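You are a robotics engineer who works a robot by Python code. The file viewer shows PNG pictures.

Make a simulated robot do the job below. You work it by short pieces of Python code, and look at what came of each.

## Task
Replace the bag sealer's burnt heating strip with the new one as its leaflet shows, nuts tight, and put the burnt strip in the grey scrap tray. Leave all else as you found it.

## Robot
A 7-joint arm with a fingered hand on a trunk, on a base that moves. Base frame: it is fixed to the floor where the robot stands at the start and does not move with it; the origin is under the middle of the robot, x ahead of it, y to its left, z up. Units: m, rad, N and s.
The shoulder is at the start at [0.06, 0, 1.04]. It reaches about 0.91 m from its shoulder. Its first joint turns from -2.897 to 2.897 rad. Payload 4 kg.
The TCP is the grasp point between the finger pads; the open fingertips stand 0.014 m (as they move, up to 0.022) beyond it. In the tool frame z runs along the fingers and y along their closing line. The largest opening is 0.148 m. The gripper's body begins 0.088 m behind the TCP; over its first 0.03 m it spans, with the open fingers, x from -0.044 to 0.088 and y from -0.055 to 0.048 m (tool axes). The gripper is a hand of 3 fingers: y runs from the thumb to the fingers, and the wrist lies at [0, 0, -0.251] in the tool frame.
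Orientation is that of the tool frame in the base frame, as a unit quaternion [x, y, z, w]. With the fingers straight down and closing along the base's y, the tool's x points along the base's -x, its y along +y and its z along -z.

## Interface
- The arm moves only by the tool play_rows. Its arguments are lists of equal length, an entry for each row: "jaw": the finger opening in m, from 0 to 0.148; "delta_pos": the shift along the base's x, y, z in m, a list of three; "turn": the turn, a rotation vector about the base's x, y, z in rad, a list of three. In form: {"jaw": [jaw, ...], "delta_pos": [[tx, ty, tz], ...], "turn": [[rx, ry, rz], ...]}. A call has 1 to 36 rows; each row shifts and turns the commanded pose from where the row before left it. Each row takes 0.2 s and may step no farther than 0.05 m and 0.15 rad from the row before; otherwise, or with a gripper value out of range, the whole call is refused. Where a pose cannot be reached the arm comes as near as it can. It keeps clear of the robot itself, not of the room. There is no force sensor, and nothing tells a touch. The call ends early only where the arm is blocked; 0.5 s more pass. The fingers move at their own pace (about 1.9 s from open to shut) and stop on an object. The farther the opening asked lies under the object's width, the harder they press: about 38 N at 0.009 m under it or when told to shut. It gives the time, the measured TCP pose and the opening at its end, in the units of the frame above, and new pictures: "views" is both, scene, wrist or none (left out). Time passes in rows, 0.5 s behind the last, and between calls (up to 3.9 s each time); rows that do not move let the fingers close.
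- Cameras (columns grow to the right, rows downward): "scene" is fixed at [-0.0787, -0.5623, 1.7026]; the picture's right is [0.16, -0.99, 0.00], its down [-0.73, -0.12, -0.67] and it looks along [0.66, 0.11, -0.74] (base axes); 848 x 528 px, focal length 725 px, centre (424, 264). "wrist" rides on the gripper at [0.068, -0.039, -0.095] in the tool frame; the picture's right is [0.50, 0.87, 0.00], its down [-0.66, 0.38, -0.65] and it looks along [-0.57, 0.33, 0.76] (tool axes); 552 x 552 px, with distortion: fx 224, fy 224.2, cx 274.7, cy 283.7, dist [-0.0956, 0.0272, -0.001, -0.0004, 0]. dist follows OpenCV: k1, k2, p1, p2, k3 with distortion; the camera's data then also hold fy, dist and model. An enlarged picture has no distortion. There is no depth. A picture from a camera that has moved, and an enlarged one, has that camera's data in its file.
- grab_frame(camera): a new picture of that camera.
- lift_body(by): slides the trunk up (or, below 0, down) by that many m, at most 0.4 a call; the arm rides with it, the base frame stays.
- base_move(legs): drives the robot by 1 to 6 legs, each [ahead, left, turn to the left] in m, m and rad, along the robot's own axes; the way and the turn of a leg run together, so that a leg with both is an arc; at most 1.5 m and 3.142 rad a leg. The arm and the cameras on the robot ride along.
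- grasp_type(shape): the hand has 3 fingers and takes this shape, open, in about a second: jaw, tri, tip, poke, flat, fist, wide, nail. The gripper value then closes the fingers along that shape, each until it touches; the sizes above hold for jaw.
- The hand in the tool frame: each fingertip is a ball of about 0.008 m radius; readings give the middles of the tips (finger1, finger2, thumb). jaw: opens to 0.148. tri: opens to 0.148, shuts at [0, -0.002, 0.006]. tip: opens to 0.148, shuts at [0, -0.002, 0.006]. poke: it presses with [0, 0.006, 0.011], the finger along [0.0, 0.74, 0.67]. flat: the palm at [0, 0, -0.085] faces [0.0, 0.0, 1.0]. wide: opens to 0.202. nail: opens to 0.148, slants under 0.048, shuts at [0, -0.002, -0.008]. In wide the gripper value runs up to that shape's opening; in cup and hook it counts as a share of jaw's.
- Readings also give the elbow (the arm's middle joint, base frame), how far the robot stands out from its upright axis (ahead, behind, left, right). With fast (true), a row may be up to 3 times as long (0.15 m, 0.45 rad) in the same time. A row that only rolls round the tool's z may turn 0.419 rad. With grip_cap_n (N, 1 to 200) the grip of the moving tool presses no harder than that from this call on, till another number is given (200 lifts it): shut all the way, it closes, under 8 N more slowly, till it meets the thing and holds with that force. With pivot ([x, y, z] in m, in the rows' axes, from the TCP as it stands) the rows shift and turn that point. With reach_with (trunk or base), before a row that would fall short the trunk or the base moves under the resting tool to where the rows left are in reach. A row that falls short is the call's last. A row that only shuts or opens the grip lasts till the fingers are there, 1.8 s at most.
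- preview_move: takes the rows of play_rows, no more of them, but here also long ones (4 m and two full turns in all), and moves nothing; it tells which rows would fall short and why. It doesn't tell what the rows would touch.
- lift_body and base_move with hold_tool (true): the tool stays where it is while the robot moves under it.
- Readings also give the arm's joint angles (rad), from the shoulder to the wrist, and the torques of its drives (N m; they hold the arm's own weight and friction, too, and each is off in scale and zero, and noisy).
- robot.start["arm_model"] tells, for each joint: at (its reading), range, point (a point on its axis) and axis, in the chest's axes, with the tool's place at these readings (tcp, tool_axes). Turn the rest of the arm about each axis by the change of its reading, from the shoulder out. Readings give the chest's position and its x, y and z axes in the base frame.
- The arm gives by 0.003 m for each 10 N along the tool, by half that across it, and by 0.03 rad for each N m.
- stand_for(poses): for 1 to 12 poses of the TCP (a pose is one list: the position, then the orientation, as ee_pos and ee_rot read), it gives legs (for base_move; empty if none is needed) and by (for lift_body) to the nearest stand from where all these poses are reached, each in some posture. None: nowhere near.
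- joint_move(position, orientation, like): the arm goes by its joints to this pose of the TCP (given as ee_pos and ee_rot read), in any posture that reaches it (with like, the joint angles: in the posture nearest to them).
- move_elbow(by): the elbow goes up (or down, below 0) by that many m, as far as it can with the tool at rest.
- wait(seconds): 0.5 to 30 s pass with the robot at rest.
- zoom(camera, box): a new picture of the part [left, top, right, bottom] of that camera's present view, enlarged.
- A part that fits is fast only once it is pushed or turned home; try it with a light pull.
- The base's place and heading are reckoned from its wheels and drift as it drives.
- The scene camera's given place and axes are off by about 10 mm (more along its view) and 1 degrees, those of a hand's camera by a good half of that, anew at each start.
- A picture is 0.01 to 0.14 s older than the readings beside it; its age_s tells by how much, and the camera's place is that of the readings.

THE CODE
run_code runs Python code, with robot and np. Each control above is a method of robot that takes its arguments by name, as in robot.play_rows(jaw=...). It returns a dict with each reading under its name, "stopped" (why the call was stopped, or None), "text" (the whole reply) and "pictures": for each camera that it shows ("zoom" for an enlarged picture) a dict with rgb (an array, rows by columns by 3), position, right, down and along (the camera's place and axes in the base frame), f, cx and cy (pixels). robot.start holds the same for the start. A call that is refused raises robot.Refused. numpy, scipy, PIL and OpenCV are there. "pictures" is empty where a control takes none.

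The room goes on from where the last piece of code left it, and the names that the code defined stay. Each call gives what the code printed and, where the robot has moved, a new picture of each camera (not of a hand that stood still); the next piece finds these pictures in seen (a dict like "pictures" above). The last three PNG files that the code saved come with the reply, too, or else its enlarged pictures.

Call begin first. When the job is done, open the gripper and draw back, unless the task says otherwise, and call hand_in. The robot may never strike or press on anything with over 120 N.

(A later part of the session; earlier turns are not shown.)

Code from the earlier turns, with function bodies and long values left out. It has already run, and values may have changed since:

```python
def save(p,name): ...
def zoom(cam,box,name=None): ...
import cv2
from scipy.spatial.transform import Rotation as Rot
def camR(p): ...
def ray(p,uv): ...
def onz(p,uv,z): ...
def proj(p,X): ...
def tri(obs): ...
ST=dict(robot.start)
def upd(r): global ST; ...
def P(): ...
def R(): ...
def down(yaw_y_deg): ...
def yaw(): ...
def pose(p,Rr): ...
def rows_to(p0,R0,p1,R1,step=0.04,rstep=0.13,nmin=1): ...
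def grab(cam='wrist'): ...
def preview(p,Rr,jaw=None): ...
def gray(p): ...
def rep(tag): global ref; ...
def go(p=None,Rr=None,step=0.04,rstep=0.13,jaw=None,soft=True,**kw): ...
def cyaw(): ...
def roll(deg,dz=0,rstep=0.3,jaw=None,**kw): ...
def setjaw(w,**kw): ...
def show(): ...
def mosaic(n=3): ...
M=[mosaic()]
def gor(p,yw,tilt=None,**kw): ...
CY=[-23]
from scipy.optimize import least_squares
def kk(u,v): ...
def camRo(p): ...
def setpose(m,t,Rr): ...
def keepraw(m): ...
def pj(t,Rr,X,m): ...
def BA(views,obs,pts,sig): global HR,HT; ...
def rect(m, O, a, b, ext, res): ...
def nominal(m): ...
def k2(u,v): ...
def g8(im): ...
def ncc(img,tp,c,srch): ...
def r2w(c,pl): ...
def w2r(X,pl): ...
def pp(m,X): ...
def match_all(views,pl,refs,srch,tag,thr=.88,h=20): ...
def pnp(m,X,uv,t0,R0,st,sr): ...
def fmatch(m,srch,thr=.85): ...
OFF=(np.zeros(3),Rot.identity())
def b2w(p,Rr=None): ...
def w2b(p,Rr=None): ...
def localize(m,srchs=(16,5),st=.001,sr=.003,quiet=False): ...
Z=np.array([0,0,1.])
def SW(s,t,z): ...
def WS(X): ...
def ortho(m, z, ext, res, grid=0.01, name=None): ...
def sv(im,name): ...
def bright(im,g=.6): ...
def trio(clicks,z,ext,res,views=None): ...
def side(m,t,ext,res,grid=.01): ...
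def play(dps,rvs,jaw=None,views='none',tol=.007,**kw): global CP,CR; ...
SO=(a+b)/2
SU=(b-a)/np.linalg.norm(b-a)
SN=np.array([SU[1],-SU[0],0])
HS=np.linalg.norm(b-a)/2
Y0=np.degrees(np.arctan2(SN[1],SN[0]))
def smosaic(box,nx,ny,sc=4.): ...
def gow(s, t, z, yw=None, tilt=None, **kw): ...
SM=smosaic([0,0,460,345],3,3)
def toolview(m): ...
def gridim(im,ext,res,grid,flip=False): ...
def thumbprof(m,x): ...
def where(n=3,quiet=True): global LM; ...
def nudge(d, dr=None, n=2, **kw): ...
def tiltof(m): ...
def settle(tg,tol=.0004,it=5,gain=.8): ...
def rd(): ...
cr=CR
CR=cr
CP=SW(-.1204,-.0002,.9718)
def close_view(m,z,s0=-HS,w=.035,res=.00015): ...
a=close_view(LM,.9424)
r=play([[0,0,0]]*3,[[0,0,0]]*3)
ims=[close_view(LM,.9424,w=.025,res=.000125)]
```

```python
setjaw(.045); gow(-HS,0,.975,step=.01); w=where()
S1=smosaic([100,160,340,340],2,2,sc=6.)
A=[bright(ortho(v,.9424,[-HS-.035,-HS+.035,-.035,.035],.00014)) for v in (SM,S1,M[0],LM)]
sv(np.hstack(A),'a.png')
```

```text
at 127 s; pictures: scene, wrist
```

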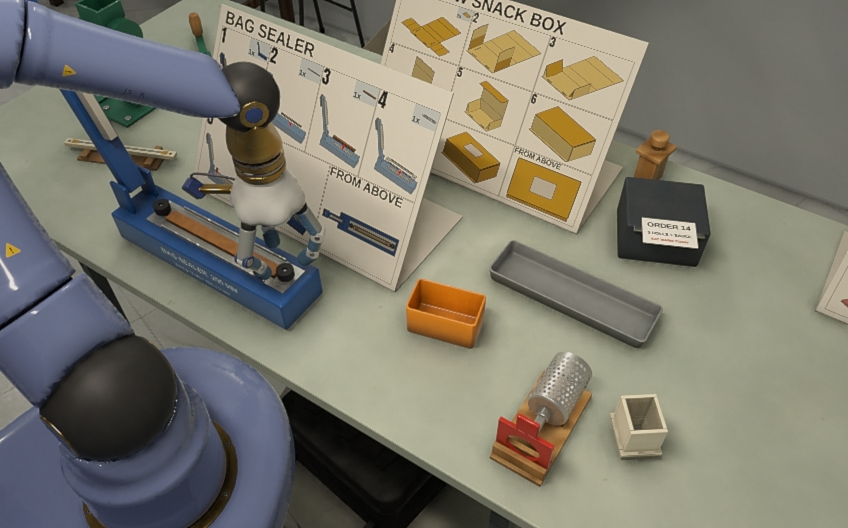

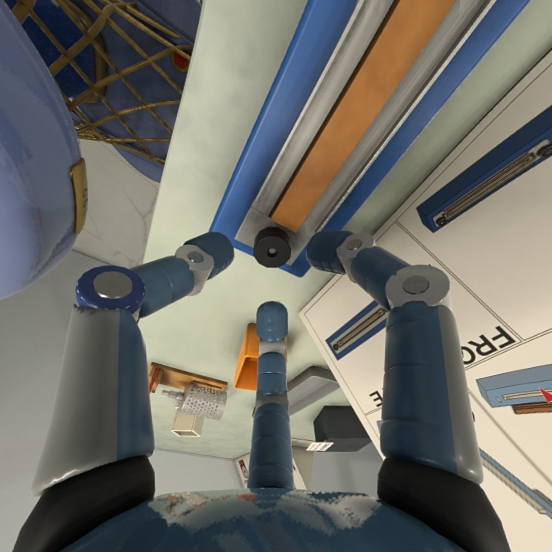

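View /workdir/runs/start0/a.png

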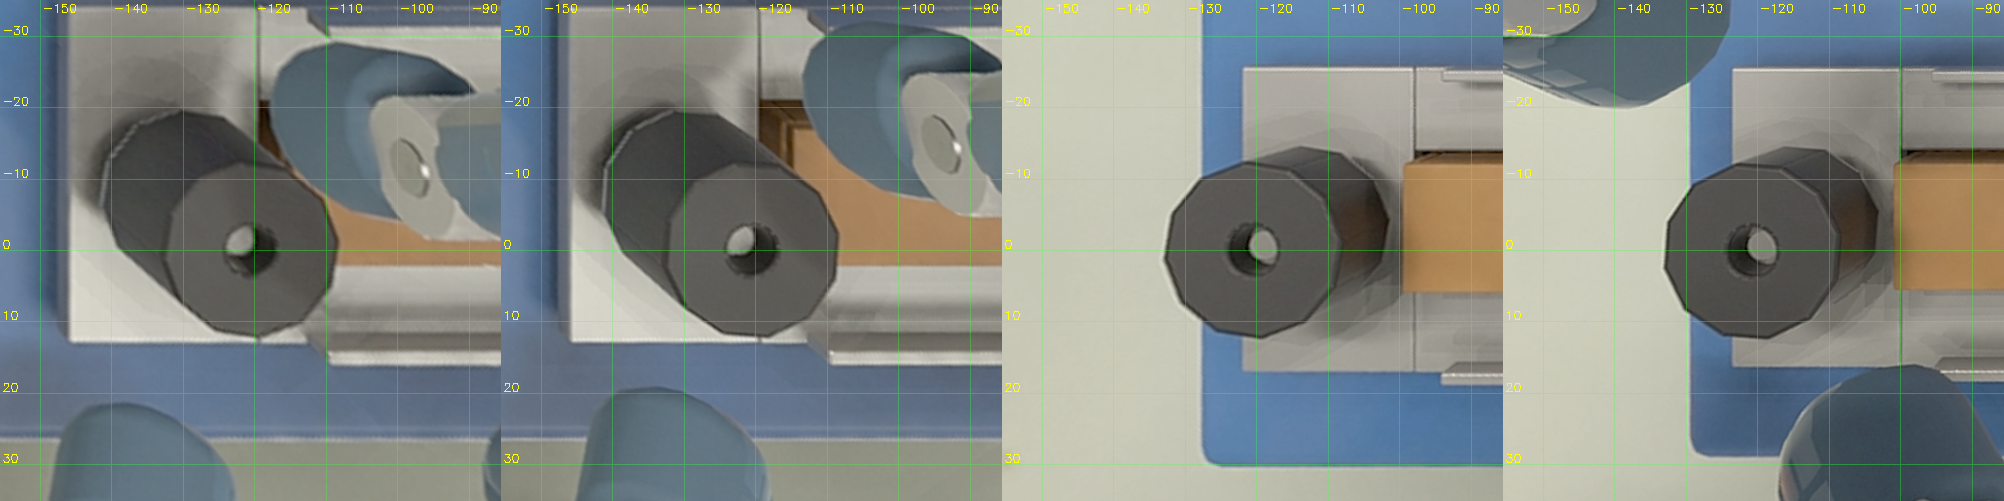

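```python
from scipy.ndimage import map_coordinates
from scipy.optimize import minimize
def nutfit(m,s0,t0,z,Rn=.0123,rng=.0015,draw=False):
    res=.0001; w=.02; im=rect(m,SW(s0,t0,z),SU,-SN,[-w,w,-w,w],res)
    g=cv2.GaussianBlur(np.log(g8(im)+15),(0,0),1.6); gx=cv2.Sobel(g,cv2.CV_32F,1,0);gy=cv2.Sobel(g,cv2.CV_32F,0,1)
    kk_=np.repeat(np.arange(12),7); fr=np.tile(np.linspace(.1,.9,7),12)
    def poly(x):
        # angle is anticlockwise seen from above, from +s
        a0=-(x[2]+kk_*np.pi/6);a1=a0-np.pi/6;am=(a0+a1)/2
        px=x[0]+x[3]*((1-fr)*np.cos(a0)+fr*np.cos(a1));py=x[1]+x[3]*((1-fr)*np.sin(a0)+fr*np.sin(a1))
        return (px+w)/res,(py+w)/res,np.cos(am),np.sin(am)
    def sc(x):
        u,v,nx,ny=poly(x); a=map_coordinates(gx,[v,u],order=1);b=map_coordinates(gy,[v,u],order=1)
        mag=np.hypot(a,b)+1e-6; cn=(a*nx+b*ny)/mag
        return -np.mean(np.tanh(mag/.35)*np.clip(cn,0,1)**60)
    c=[(sc([a,b,t,Rn]),a,b,t) for a in np.arange(-rng,rng+1e-5,.0003) for b in np.arange(-rng,rng+1e-5,.0003) for t in np.arange(0,np.pi/6,np.pi/60)]
    c.sort(); best=None
    for _,a,b,t in c[:4]:
        r=minimize(lambda y:sc([y[0]*1e-3,y[1]*1e-3,y[2]*.1,Rn]),[a*1e3,b*1e3,t*10],method='Nelder-Mead',options=dict(initial_simplex=np.array([a*1e3,b*1e3,t*10])+np.vstack([np.zeros(3),np.eye(3)*.2])))
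        if best is None or r.fun<best.fun: best=r
    x=[best.x[0]*1e-3,best.x[1]*1e-3,best.x[2]*.1,Rn]; out=(round((s0+x[0])*1e3,2),round((t0+x[1])*1e3,2),round(np.degrees(x[2])%30,1),round(-best.fun,2))
    im=bright(im).copy(); u,v,_,_=poly(x)
    for a,b in zip(u,v): cv2.circle(im,(int(round(a)),int(round(b))),1,(255,0,0),-1)
    return tuple(map(float,out)),im
ims=[]
for v in (SM,S1,M[0],M[3],LM):
    o,im=nutfit(v,-HS,0,.9424); print(o); ims.append(im)
sv(np.hstack(ims)[:,:1990],'a.png')
gow(-HS,0,.96,-50,jaw=.04); gow(-HS,0,.9455,step=.005); print(where()*1e3)
setjaw(0,grip_cap_n=40); ims=[]
for d in (0,12,12,12,12):
    if d: roll(d,rstep=.08); CY[0]+=d
    w=where(); o,im=nutfit(LM,-HS,0,.9424); print(w*1e3,'yaw %.1f'%tiltof(LM)[1],o,ST['joint torques'][-1],ST['grip_width'],ST['fingertips']); ims.append(im)
sv(np.hstack(ims)[:,:1990],'b.png')
```

```text
(-120.49, 0.01, 7.2, 0.5)
(-120.35, 0.04, 10.9, 0.51)
(-120.69, 0.01, 5.7, 0.53)
(-120.91, -0.35, 5.6, 0.5)
(-121.35, 0.37, 11.1, 0.58)
[-120.4004    0.0896  945.0633]
[-119.9692    0.1984  944.6966] yaw -49.7 (-120.76, -0.18, 12.2, 0.32) -0.03 0.0199 [[0.0143, 0.0075, 0.0052], [-0.0162, 0.0079, 0.0054], [0.0003, -0.0158, 0.0046]]
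[-118.9742   -0.1586  944.1803] yaw -38.3 (-120.93, -0.09, 23.1, 0.3) -0.09 0.0195 [[0.0124, 0.0071, 0.0049], [-0.0162, 0.0079, 0.0054], [-0.0002, -0.0151, 0.0047]]
[-118.9621   -0.5001  944.2061] yaw -26.0 (-121.1, 0.02, 4.4, 0.3) -0.14 0.0195 [[0.0124, 0.0071, 0.0049], [-0.0159, 0.0088, 0.0049], [-0.0002, -0.0151, 0.0047]]
[-118.7965   -0.8392  944.4782] yaw -14.2 (-121.37, 0.26, 18.2, 0.3) -0.1 0.0197 [[0.0124, 0.0071, 0.0049], [-0.0161, 0.0083, 0.0048], [-0.0002, -0.0151, 0.0047]]
[-119.3124   -1.0121  944.3251] yaw -2.1 (-121.15, 0.21, 29.5, 0.32) -0.1 0.0197 [[0.0124, 0.0071, 0.0049], [-0.0161, 0.0083, 0.0048], [-0.0002, -0.0151, 0.0047]]
at 135 s; pictures: scene, wrist, a.png, b.png
```

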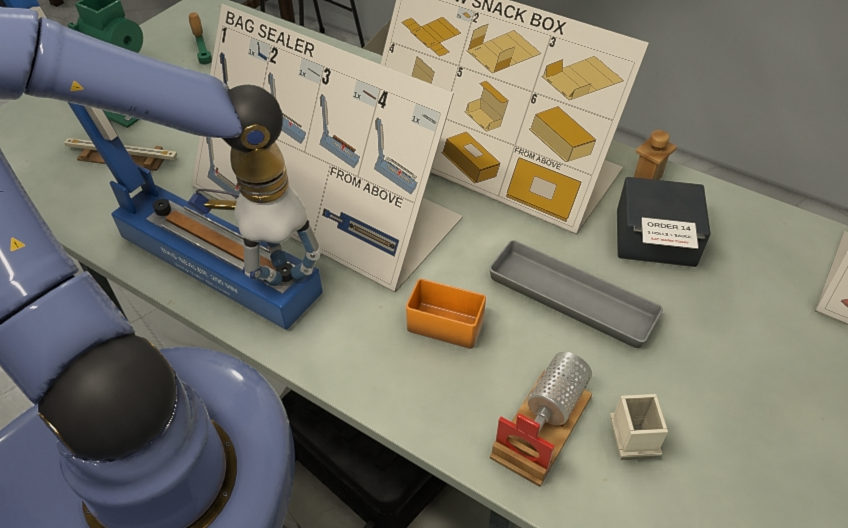

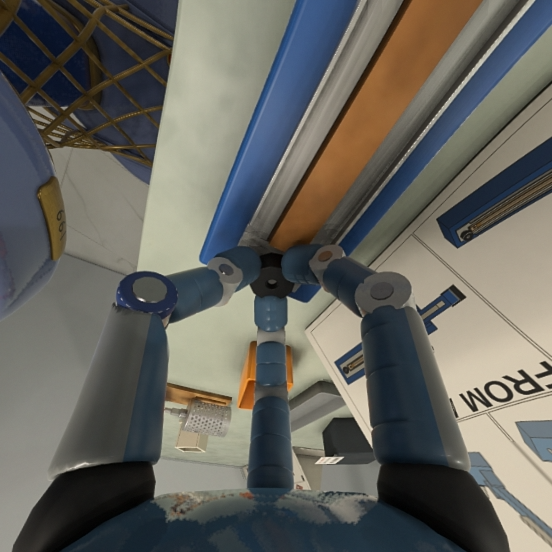

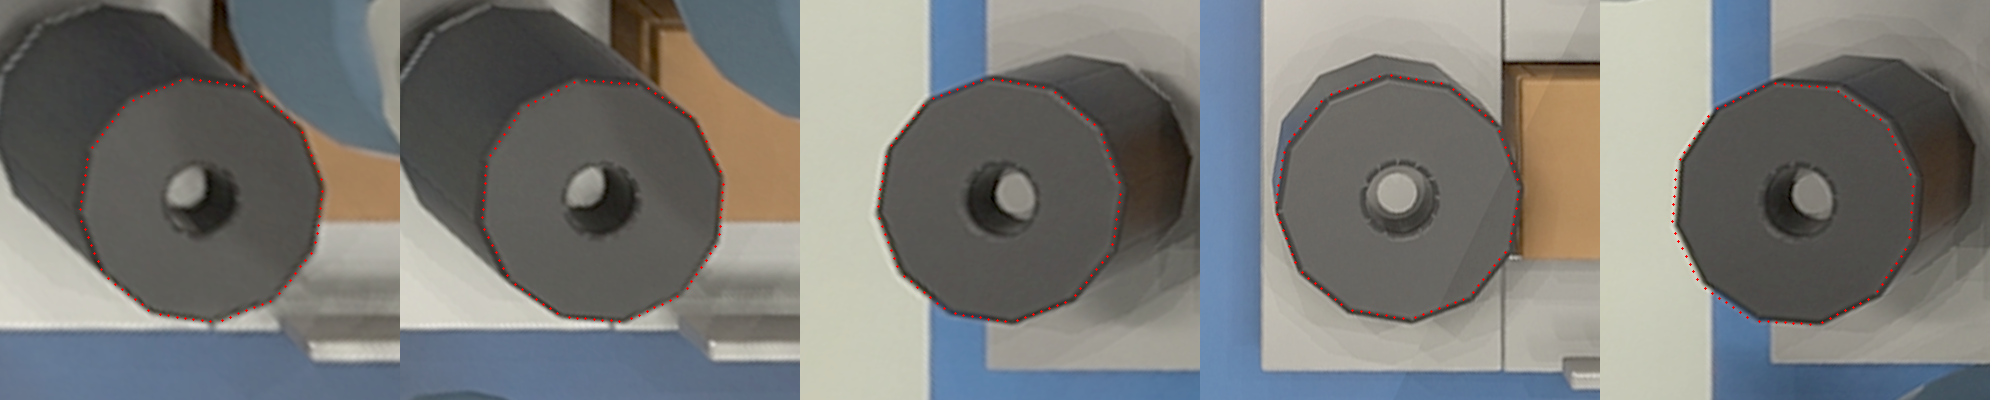

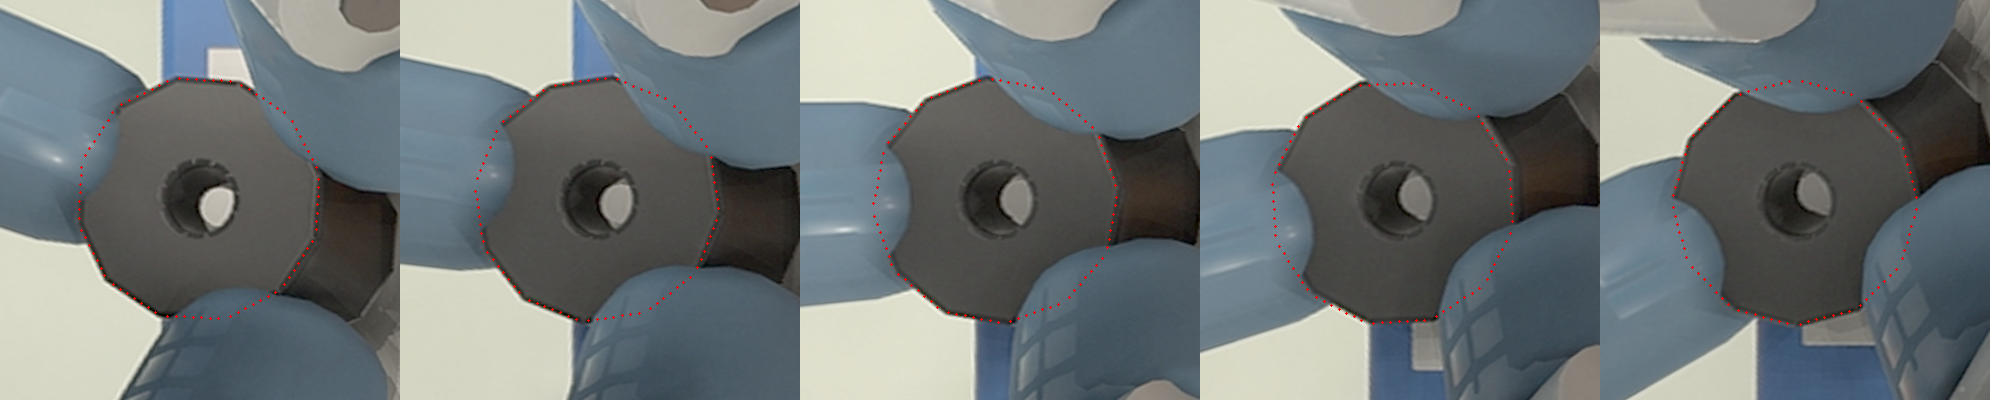

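```python
def nutz(m,s0,z):
    for _ in range(2):
        o,im=nutfit(m,s0,0,z,Rn=.0121)
        d=WS(m['position'])-np.array([s0,0,z]); v=-d[:2]/d[2]
        e=np.array([o[0]*1e-3-s0,o[1]*1e-3]); dz=e@v/(v@v); z+=dz
    return z,o,im
setjaw(.04); where(); z,o,im=nutz(LM,-HS,.9424); print(z,o); ims=[im]
tot=82
for i in range(2):
    gow(-HS,0,z+.004,-120,step=.005); setjaw(0,grip_cap_n=12)
    roll(180,dz=.0005,rstep=.2); CY[0]+=180; tot+=180; print(rd(),ST['joint torques'],ST['grip_width'],ST['fingertips'])
    setjaw(.04); w=where(); z,o,im=nutz(LM,-HS,z+.0005); print(tot,w*1e3,z,o); ims.append(im)
sv(np.hstack(ims),'a.png')
zoom('scene',[225,215,345,305],'b.png')
```

```text
0.9432010290055591 (-120.62, 0.09, 29.4, 0.5)
[-119.9676    1.546   947.7   ] [-0.78, -9.51, -4.1, -4.1, -0.32, 0.57, -0.05] 0.0201 [[0.015, 0.0079, 0.0053], [-0.0149, 0.008, 0.0067], [0.0004, -0.0175, 0.005]]
262 [-120.4418    0.6859  948.1904] 0.9435437130802623 (-120.89, 0.01, 25.9, 0.42)
[-120.8853   -0.2338  948.    ] [-0.22, -9.3, -4.15, -4.88, -0.17, -0.05, -0.02] 0.0209 [[0.0145, 0.0085, 0.0046], [-0.0144, 0.0087, 0.0048], [0.0003, -0.0167, 0.0062]]
442 [-120.0773    0.5976  947.989 ] 0.9439882061312773 (-120.92, 0.01, 23.7, 0.44)
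at 155 s; pictures: scene, wrist, a.png, b.png
```

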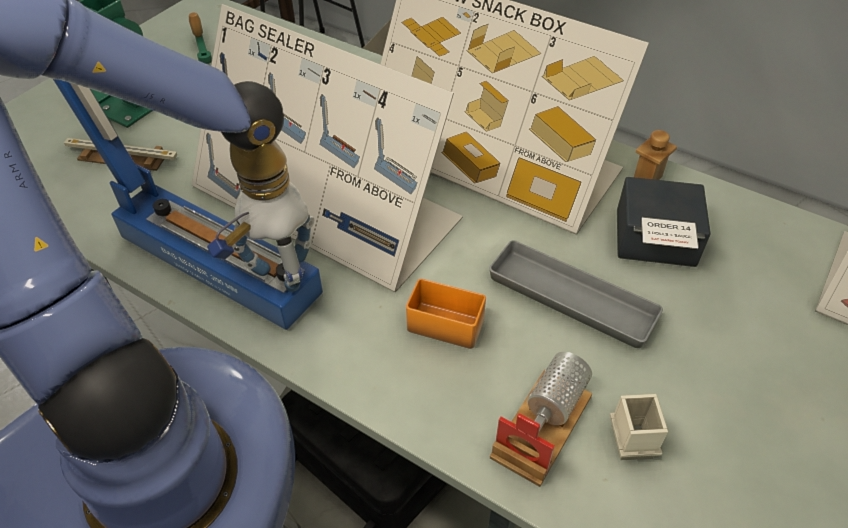

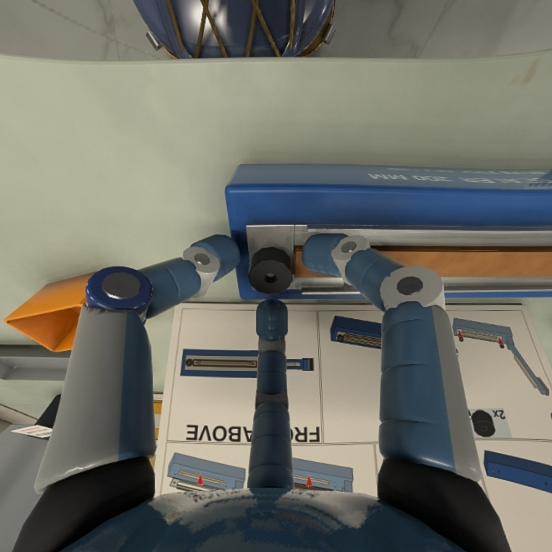

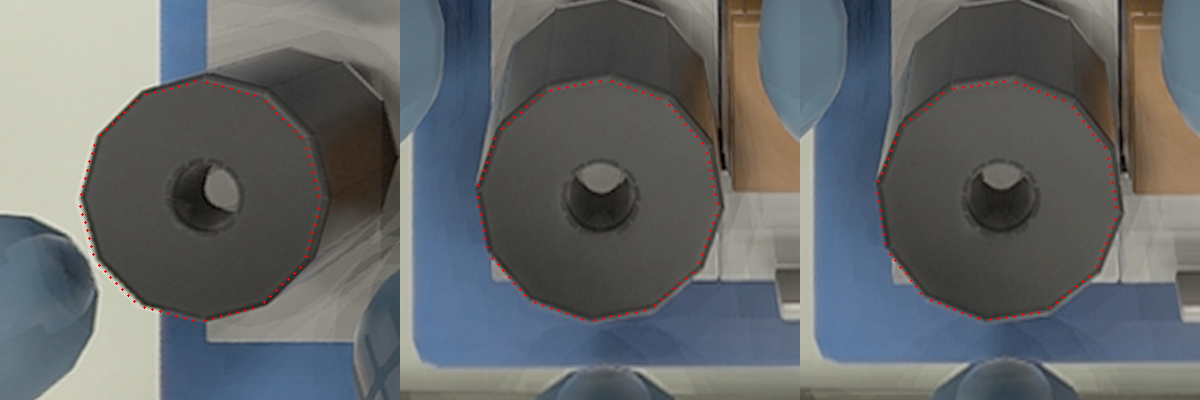

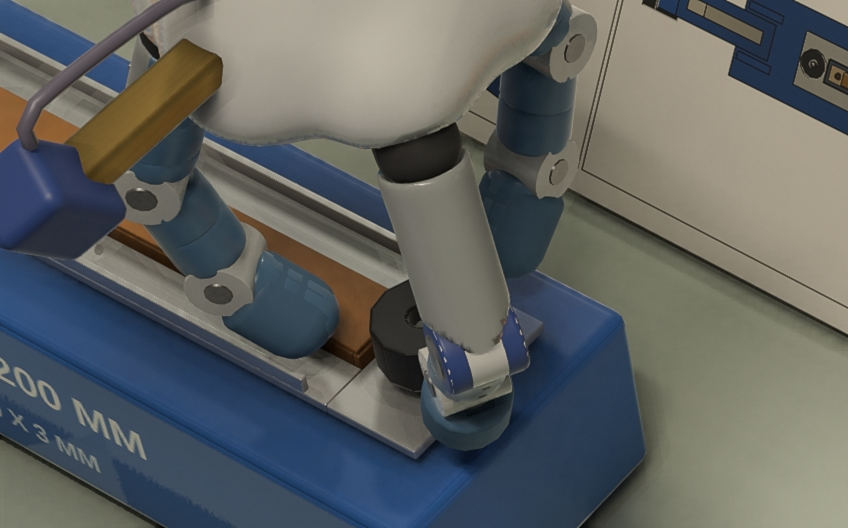

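```python
def pulltest(s0,z,up=.003):
    nudge([0,0,up],n=3); w=where(); z2,o,im=nutz(LM,s0,z+.001); 
    return z2,o,im,w
ims=[]
for i in range(4):
    gow(-HS,0,z+.003,-120,step=.005); setjaw(0,grip_cap_n=10)
    roll(180,dz=.0005,rstep=.2); CY[0]+=180; tot+=180
    z2,o,im,w=pulltest(-HS,z); print(tot,w*1e3,'nut z %.2f'%(z2*1e3),o,ST['joint torques'],ST['fingertips']); ims.append(im)
    if z2-z>.0017: print('free'); break
    nudge([0,0,-.003]); setjaw(.04); z=z2
sv(np.hstack(ims),'a.png')
```

```text
622 [-120.6042    0.2831  948.0026] nut z 944.76 (-120.4, 0.25, 20.4, 0.29) [-1.12, -9.76, -4.68, -6.4, 0.37, 0.22, -0.01] [[0.0163, 0.0081, 0.006], [-0.0158, 0.0087, 0.0057], [-0.0002, -0.0164, 0.0056]]
802 [-119.7227    0.6544  948.0112] nut z 945.09 (-120.64, 0.2, 17.7, 0.25) [-0.65, -9.6, -4.81, -3.34, -0.59, 0.48, -0.03] [[0.0151, 0.0078, 0.0061], [-0.015, 0.0071, 0.0063], [0.0, -0.0174, 0.005]]
982 [-120.4425    0.3059  947.8374] nut z 945.67 (-120.41, 0.25, 18.2, 0.32) [-0.04, -9.32, -4.35, -4.75, -0.08, -0.14, -0.08] [[0.0163, 0.0084, 0.0059], [-0.0164, 0.0093, 0.0049], [0.0002, -0.0169, 0.0056]]
1162 [-120.3349   -0.2741  947.4125] nut z 946.09 (-120.7, 0.18, 14.2, 0.32) [-0.43, -9.78, -4.79, -5.51, 0.25, -0.22, -0.09] [[0.0149, 0.0081, 0.0059], [-0.0158, 0.0087, 0.0048], [0.0005, -0.0171, 0.0065]]
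at 200 s; pictures: scene, wrist, a.png
```

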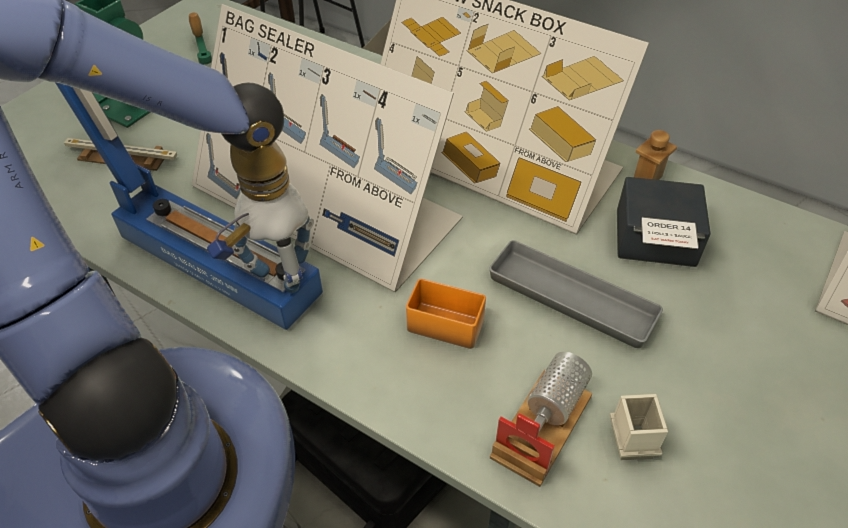

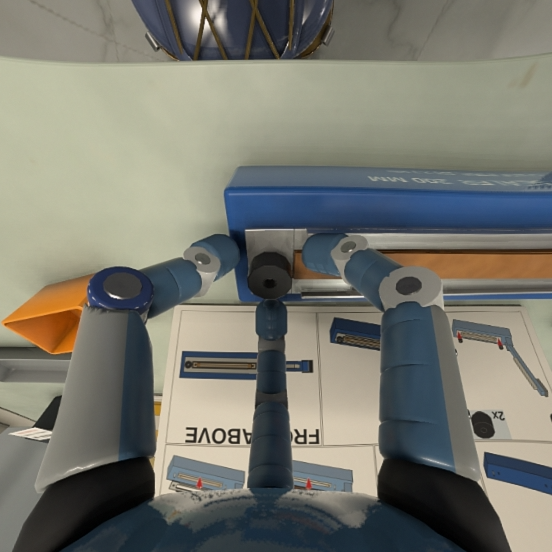

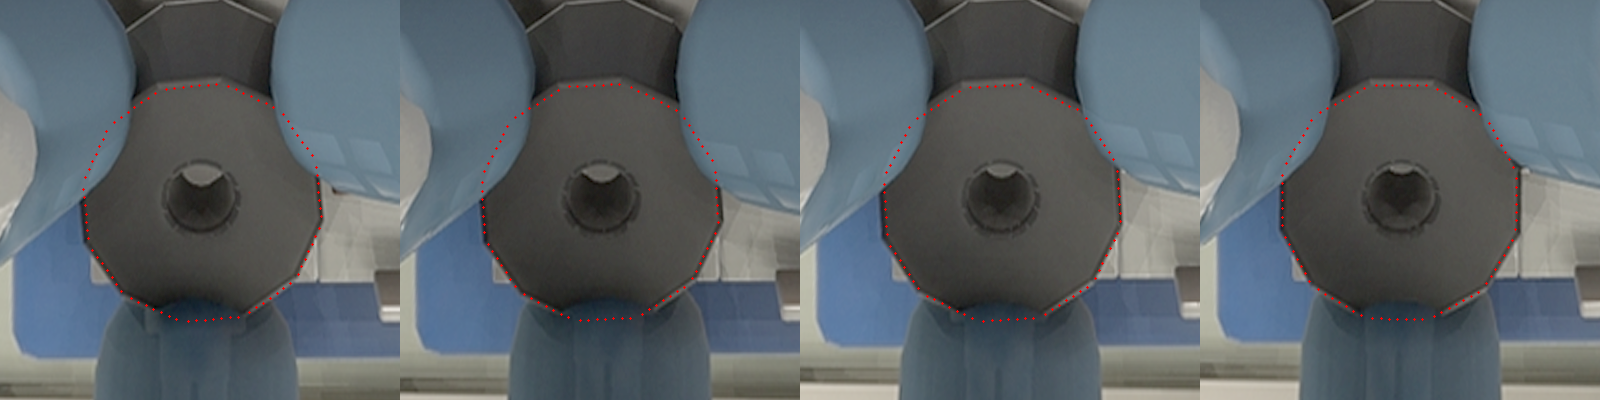

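```python
ims=[];free=False
for i in range(8):
    gow(-HS,0,z+.0025,-120,step=.005); setjaw(0,grip_cap_n=10)
    roll(180,dz=.0005,rstep=.2); CY[0]+=180; tot+=180
    z2,o,im,w=pulltest(-HS,z); print(tot,w*1e3,'cmd z %.1f nut z %.2f'%(CP[2]*1e3,z2*1e3),o); ims.append(im)
    if z2-z>.0014: print('free'); free=True; break
    nudge([0,0,-.003]); setjaw(.04); z=z2
sv(np.hstack(ims[-4:]),'a.png')
zoom('scene',[225,215,345,305],'b.png')
```

```text
1342 [-123.0656   -2.8596  950.0115] cmd z 952.1 nut z 949.03 (-120.01, 0.29, 20.9, 0.1)
free
at 209 s; pictures: scene, wrist, a.png, b.png
```

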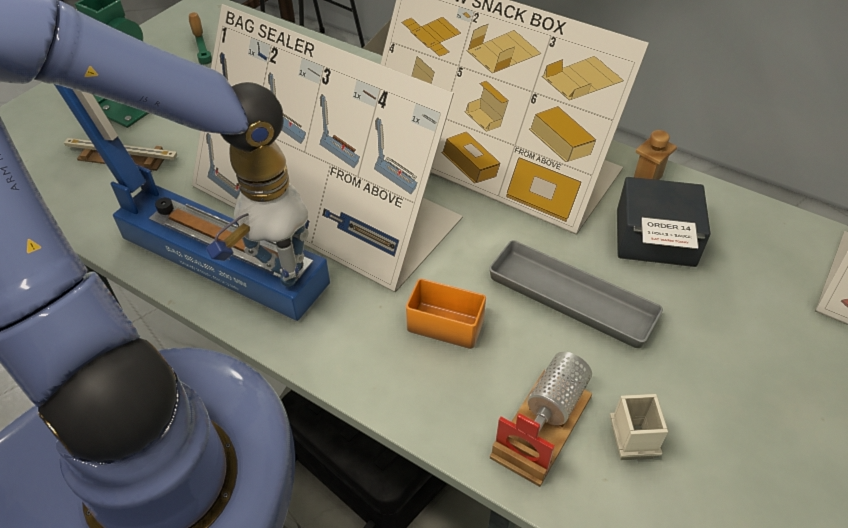

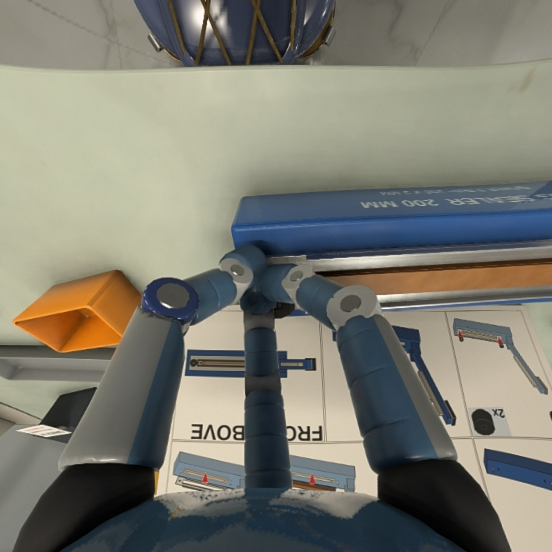

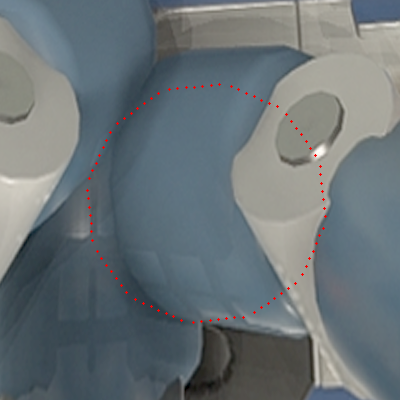

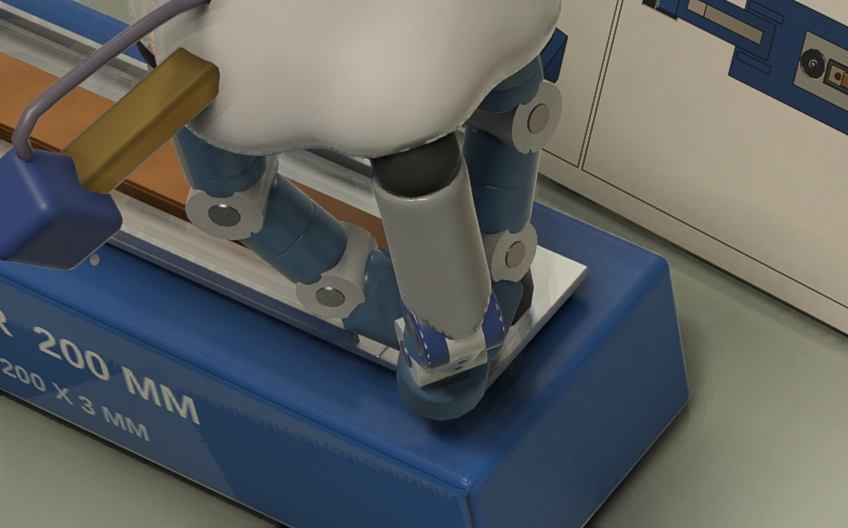

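```python
print(ST['text'])
nudge([0,0,.03],n=8); setjaw(.08); w=where(quiet=False)
S1=smosaic([100,160,340,340],2,2,sc=6.)
sv(bright(np.vstack([ortho(v,.9245,[-.18,.2,-.06,.07],.0002) for v in (LM,S1)])),'a.png')
```

```text
clock: 209.2
ee_pos: [0.5358, -0.2804, 0.9501]
ee_rot: [0.459, 0.889, -0.001, -0.002]
grip_width: 0.0
shape: tri
fingertips: [[-0.0024, 0.0027, 0.0018], [-0.0056, -0.0062, 0.0052], [0.0001, -0.0116, 0.0078]]
joint angles: [-1.384, 0.639, -1.314, 2.32, 0.866, 0.855, -1.56]
joint torques: [-1.66, -10.02, -2.74, -9.03, 1.83, -1.11, -0.22]
elbow: [0.363, -0.0888, 1.3969]
joints allow a turn about the tool's z of: [4.887, -2.094]
trunk travel left (down, up): [-0.566, 0.024]
robot x, y, heading: [0.1624, -0.2175, -0.412]
stands out: [0.426, 0.347, 0.33, 0.327]
chest position: [0.1608, -0.2152, 1.1308]
chest axes: [[0.917, -0.3989, 0.001], [0.3989, 0.917, 0.0006], [-0.0012, -0.0001, 1.0]]
loc n 61 med 0.11 sd mm [0.0451 0.0871 0.1126] TCP [ 0.5389 -0.281   0.9804] -cmd mm [-0.4722 -0.0034 -1.6934] rot [-0.0002  0.0023  0.0025]
at 212 s; pictures: scene, wrist, a.png
```

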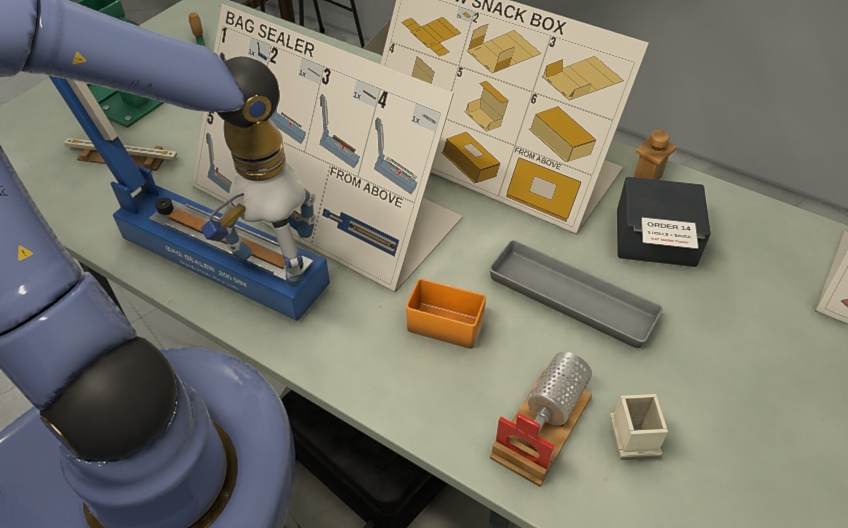

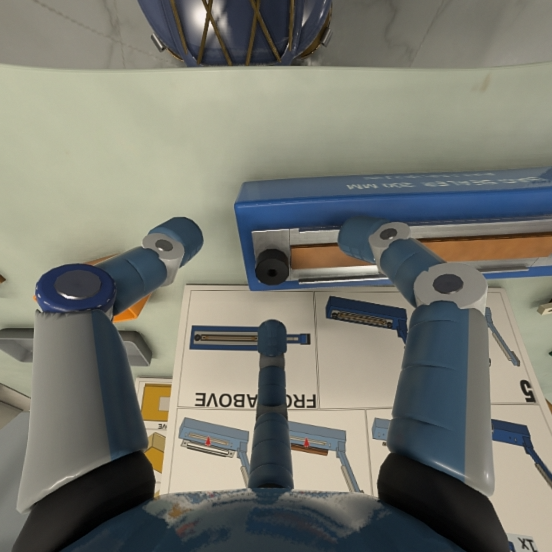

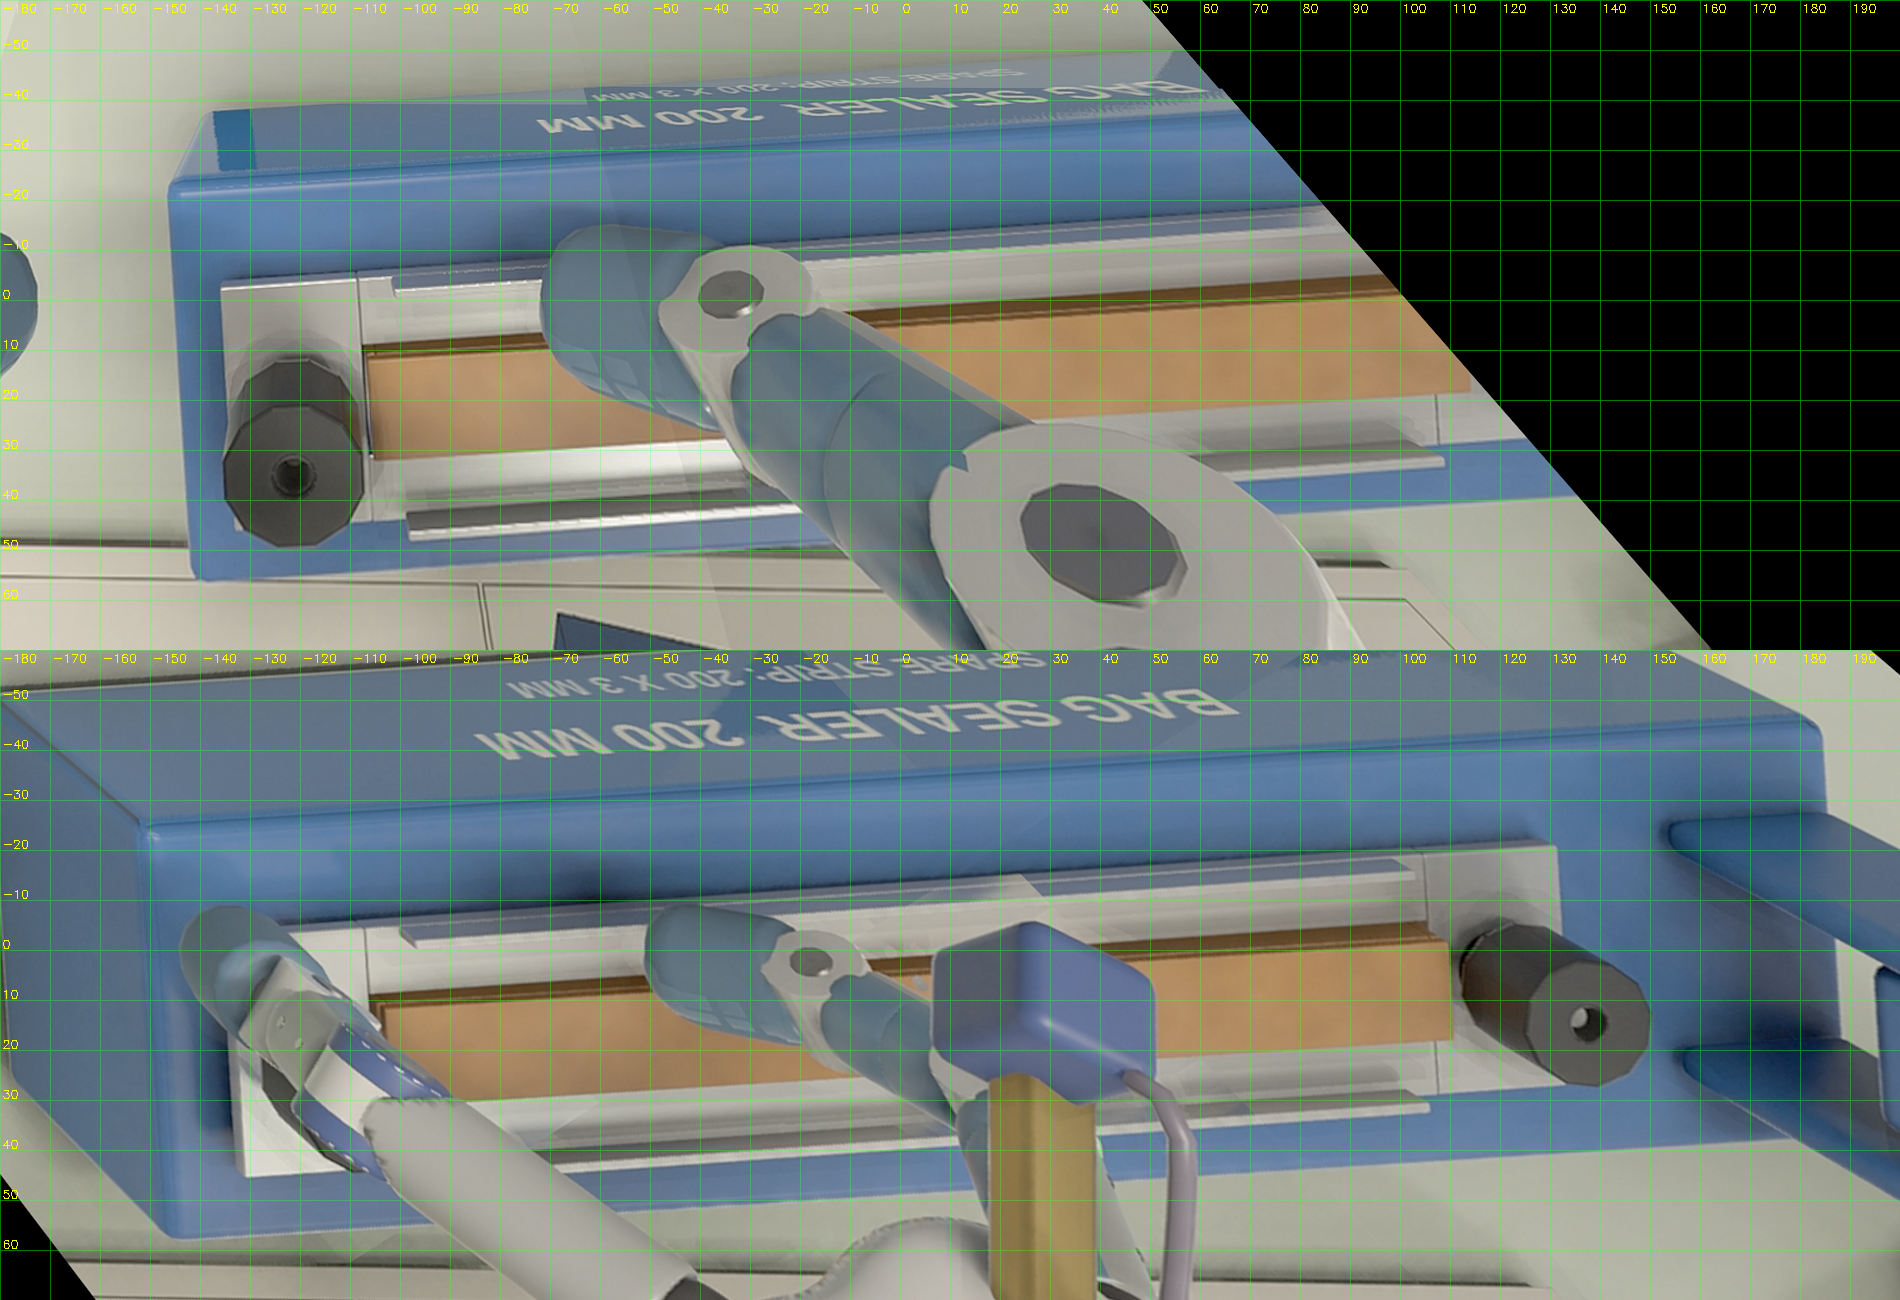

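```python
SO0,SU0,SN0,Y00=SO.copy(),SU.copy(),SN.copy(),Y0
def TW(s,t,z): return SO0+s*SU0+t*SN0+z*Z
def WT(X): X=np.array(X); return np.array([(X-SO0)@SU0,(X-SO0)@SN0,X[2]])
SREF=SM; SF=[]
def onplane(m,uv,O,n):
    o,d=ray(m,uv); return o+d*((O-o)@n)/(d@n)
for uv in [(660,1003),(700,1025),(740,1048),(790,1075),(830,1098),(875,1122),(915,1145),(940,1160),(720,1066),(790,1108),(850,1140),(905,1172),(1127,1228),(1148,1316),(449,858)]:
    SF.append((WT(onplane(SM,uv,TW(0,-.0413,0),SN0)),'f'))
for uv in [(1272,1076),(1289,1166)]: SF.append((WT(onplane(SM,uv,TW(0,.0413,0),SN0)),'f'))
for uv in [(447,732),(497,755),(538,850)]: SF.append((WT(onplane(SM,uv,TW(0,-.0255,0),SN0)),'f'))
for uv in [(598,688),(628,783)]: SF.append((WT(onplane(SM,uv,TW(0,.0195,0),SN0)),'f'))
print(np.array([f[0] for f in SF])[12:]*1e3)
SPOSE=np.array([-.0013,.0115,np.radians(4.1)])
def sframe(x):
    Rz=Rot.from_rotvec([0,0,x[2]]); return SO0+x[0]*SU0+x[1]*SN0,Rz.apply(SU0),Rz.apply(SN0)
def track(img=None,quiet=False):
    global SPOSE,SO,SU,SN,Y0,S1
    if img is None: img=S1=smosaic([100,160,340,340],2,2,sc=6.)
    res=.0003;h=22
    for srch in (20,6):
        o,u,n=sframe(SPOSE); X=[];uv=[]
        for p,_ in SF:
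            w=(h+srch)*res+1e-6; e0=[-h*res,h*res+1e-6,-h*res-1e-6,h*res]; e=[-(h+srch)*res,w,-w,(h+srch)*res]
            tp=cv2.GaussianBlur(g8(rect(SREF,TW(*p),SU0,Z,e0,res)),(0,0),1.)+1
            c=o+p[0]*u+p[1]*n+p[2]*Z
            g=cv2.GaussianBlur(g8(rect(img,c,u,Z,e,res)),(0,0),1.)+1
            rr=ncc(g,tp,(h+srch,h+srch),srch)
            if rr and rr[1]>.85: X.append(p);uv.append(pp(img,r2w(rr[0],(c,u,Z,e,res)))[0])
        X=np.array(X);uv=np.array(uv)
        if len(X)<4: print('sealer track failed',len(X)); return None
        def f(x):
            o,u,n=sframe(x); return (pp(img,o+X[:,:1]*u+X[:,1:2]*n+X[:,2:]*Z)-uv).ravel()
        s=least_squares(f,SPOSE,loss='cauchy',f_scale=.7,x_scale=[1e-3,1e-3,1e-2]); old=SPOSE; SPOSE=s.x
    SO,SU,SN=sframe(SPOSE); Y0=np.degrees(np.arctan2(SN[1],SN[0]))
    if not quiet: print('sealer ds %.2f dt %.2f mm, %.2f deg; n %d, med px %.2f'%(SPOSE[0]*1e3,SPOSE[1]*1e3,np.degrees(SPOSE[2]),len(X),np.median(np.abs(s.fun))))
    return SPOSE
track(S1)
z,o,im=nutz(LM,-HS,.946); print(z,o); z_,o_,im2=nutz(S1,HS,.9424); print(z_,o_)
sv(bright(np.vstack([ortho(v,.9245,[-.18,.2,-.05,.05],.0002) for v in (LM,S1)])),'a.png'); sv(np.hstack([im,im2]),'b.png')
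```

```text
[[-145.9562  -41.3     920.0505]
 [-145.7407  -41.3     869.8923]
 [ 191.7369  -41.3     917.2027]
 [-142.6157   41.3     916.9099]
 [-143.3906   41.3     866.9702]
 [ 184.1689  -25.5     973.3136]
 [ 156.3611  -25.5     975.5251]
 [ 155.7216  -25.5     927.3971]
 [ 151.3311   19.5     977.061 ]
 [ 155.3701   19.5     926.7255]]
sealer ds -0.73 dt 11.64 mm, 3.70 deg; n 21, med px 0.26
0.9453939630137161 (-121.02, 0.04, 13.4, 0.46)
0.9425872694060459 (120.35, 0.34, 6.0, 0.32)
at 212 s; pictures: a.png, b.png
```

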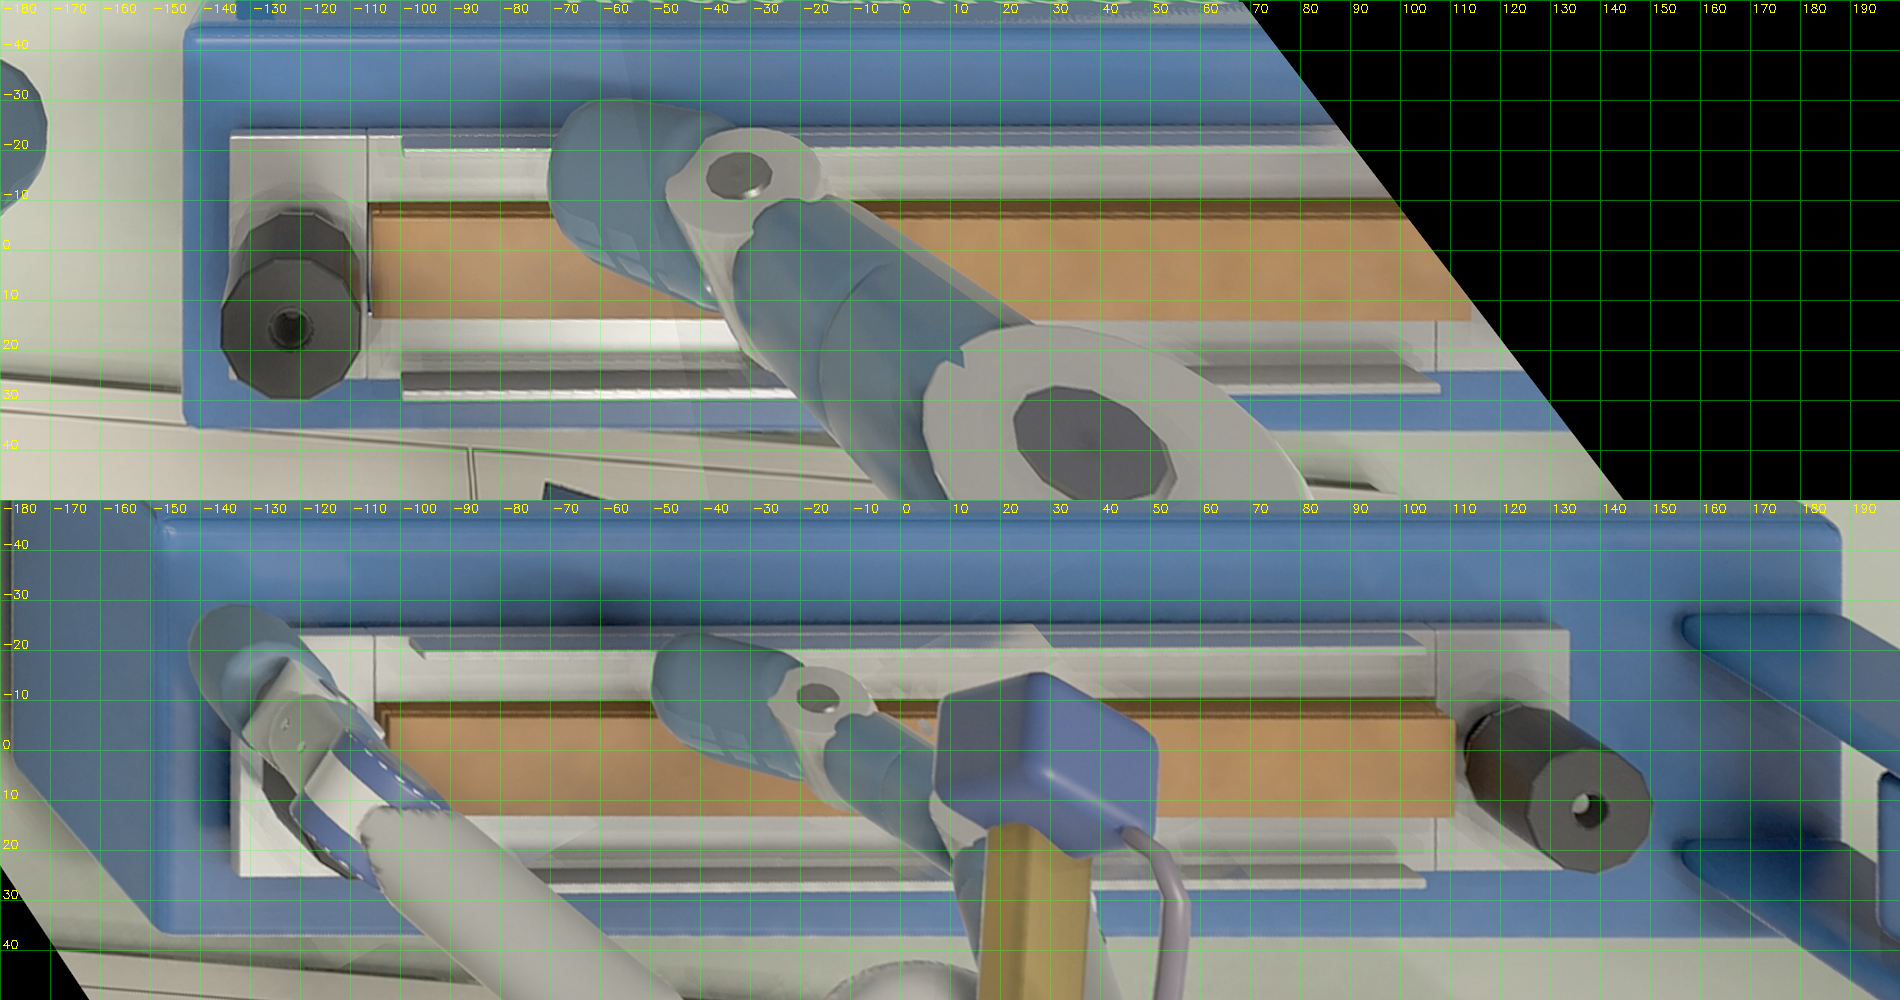

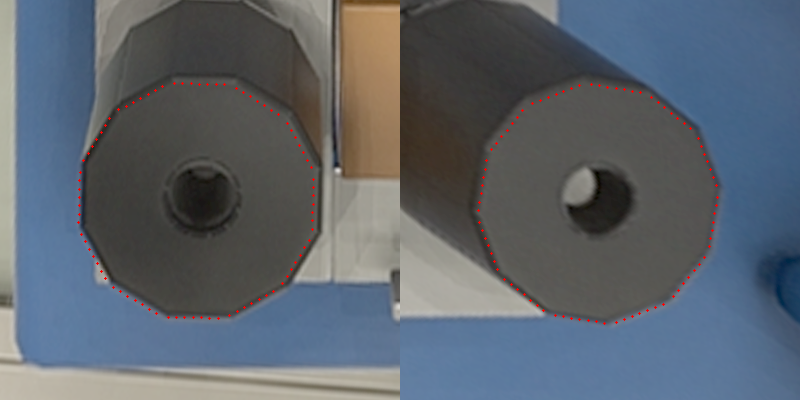

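```python
BIAS=np.array([0,0,.0012])
def stroke(s0,z,y0,y1,jw=.020,pitch=.0008,dzg=.001):
    gow(s0,0,z+dzg+BIAS[2],y0,step=.005,jaw=.038); setjaw(jw,grip_cap_n=40); a=(ST['grip_width'],ST['fingertips'])
    roll(y1-y0,dz=pitch*(y1-y0)/360,rstep=.2); CY[0]+=y1-y0; b=(ST['grip_width'],ST['fingertips'],ST['joint torques'][-3:])
    setjaw(.038); return a,b
setjaw(.038); gow(-HS,0,.97,-120); ims=[]; tot=1200
for i in range(2):
    print(stroke(-HS,z,-120,60)); tot+=180
    track(); w=where(); z,o,im=nutz(LM,-HS,z+.0004); print(tot,w*1e3,'nut z %.2f'%(z*1e3),o); ims.append(im)
sv(np.hstack(ims),'a.png')
```

```text
((0.0213, [[0.015, 0.0094, 0.0067], [-0.0175, 0.0089, 0.0059], [0.0001, -0.0203, 0.0068]]), (0.0193, [[0.018, 0.0114, 0.0066], [-0.0161, 0.009, 0.0059], [-0.0001, -0.0181, 0.0057]], [2.08, -1.24, 0.01]))
sealer ds -1.08 dt 6.78 mm, 1.97 deg; n 19, med px 0.14
1380 [-119.1735    9.6138  944.5903] nut z 946.03 (-120.3, -0.07, 11.8, 0.35)
((0.0185, [[0.0073, 0.0042, 0.0013], [-0.0069, 0.0031, 0.0004], [0.0, -0.0104, 0.0024]]), (0.0205, [[0.0213, 0.0028, 0.0054], [-0.015, 0.0087, 0.0063], [0.0, -0.016, 0.0051]], [1.06, -1.1, 0.02]))
sealer ds 2.12 dt 5.99 mm, 1.93 deg; n 7, med px 0.57
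1560 [-123.8996   -1.4067  943.529 ] nut z 945.63 (-120.88, 0.15, 12.8, 0.11)
at 235 s; pictures: scene, wrist, a.png
```

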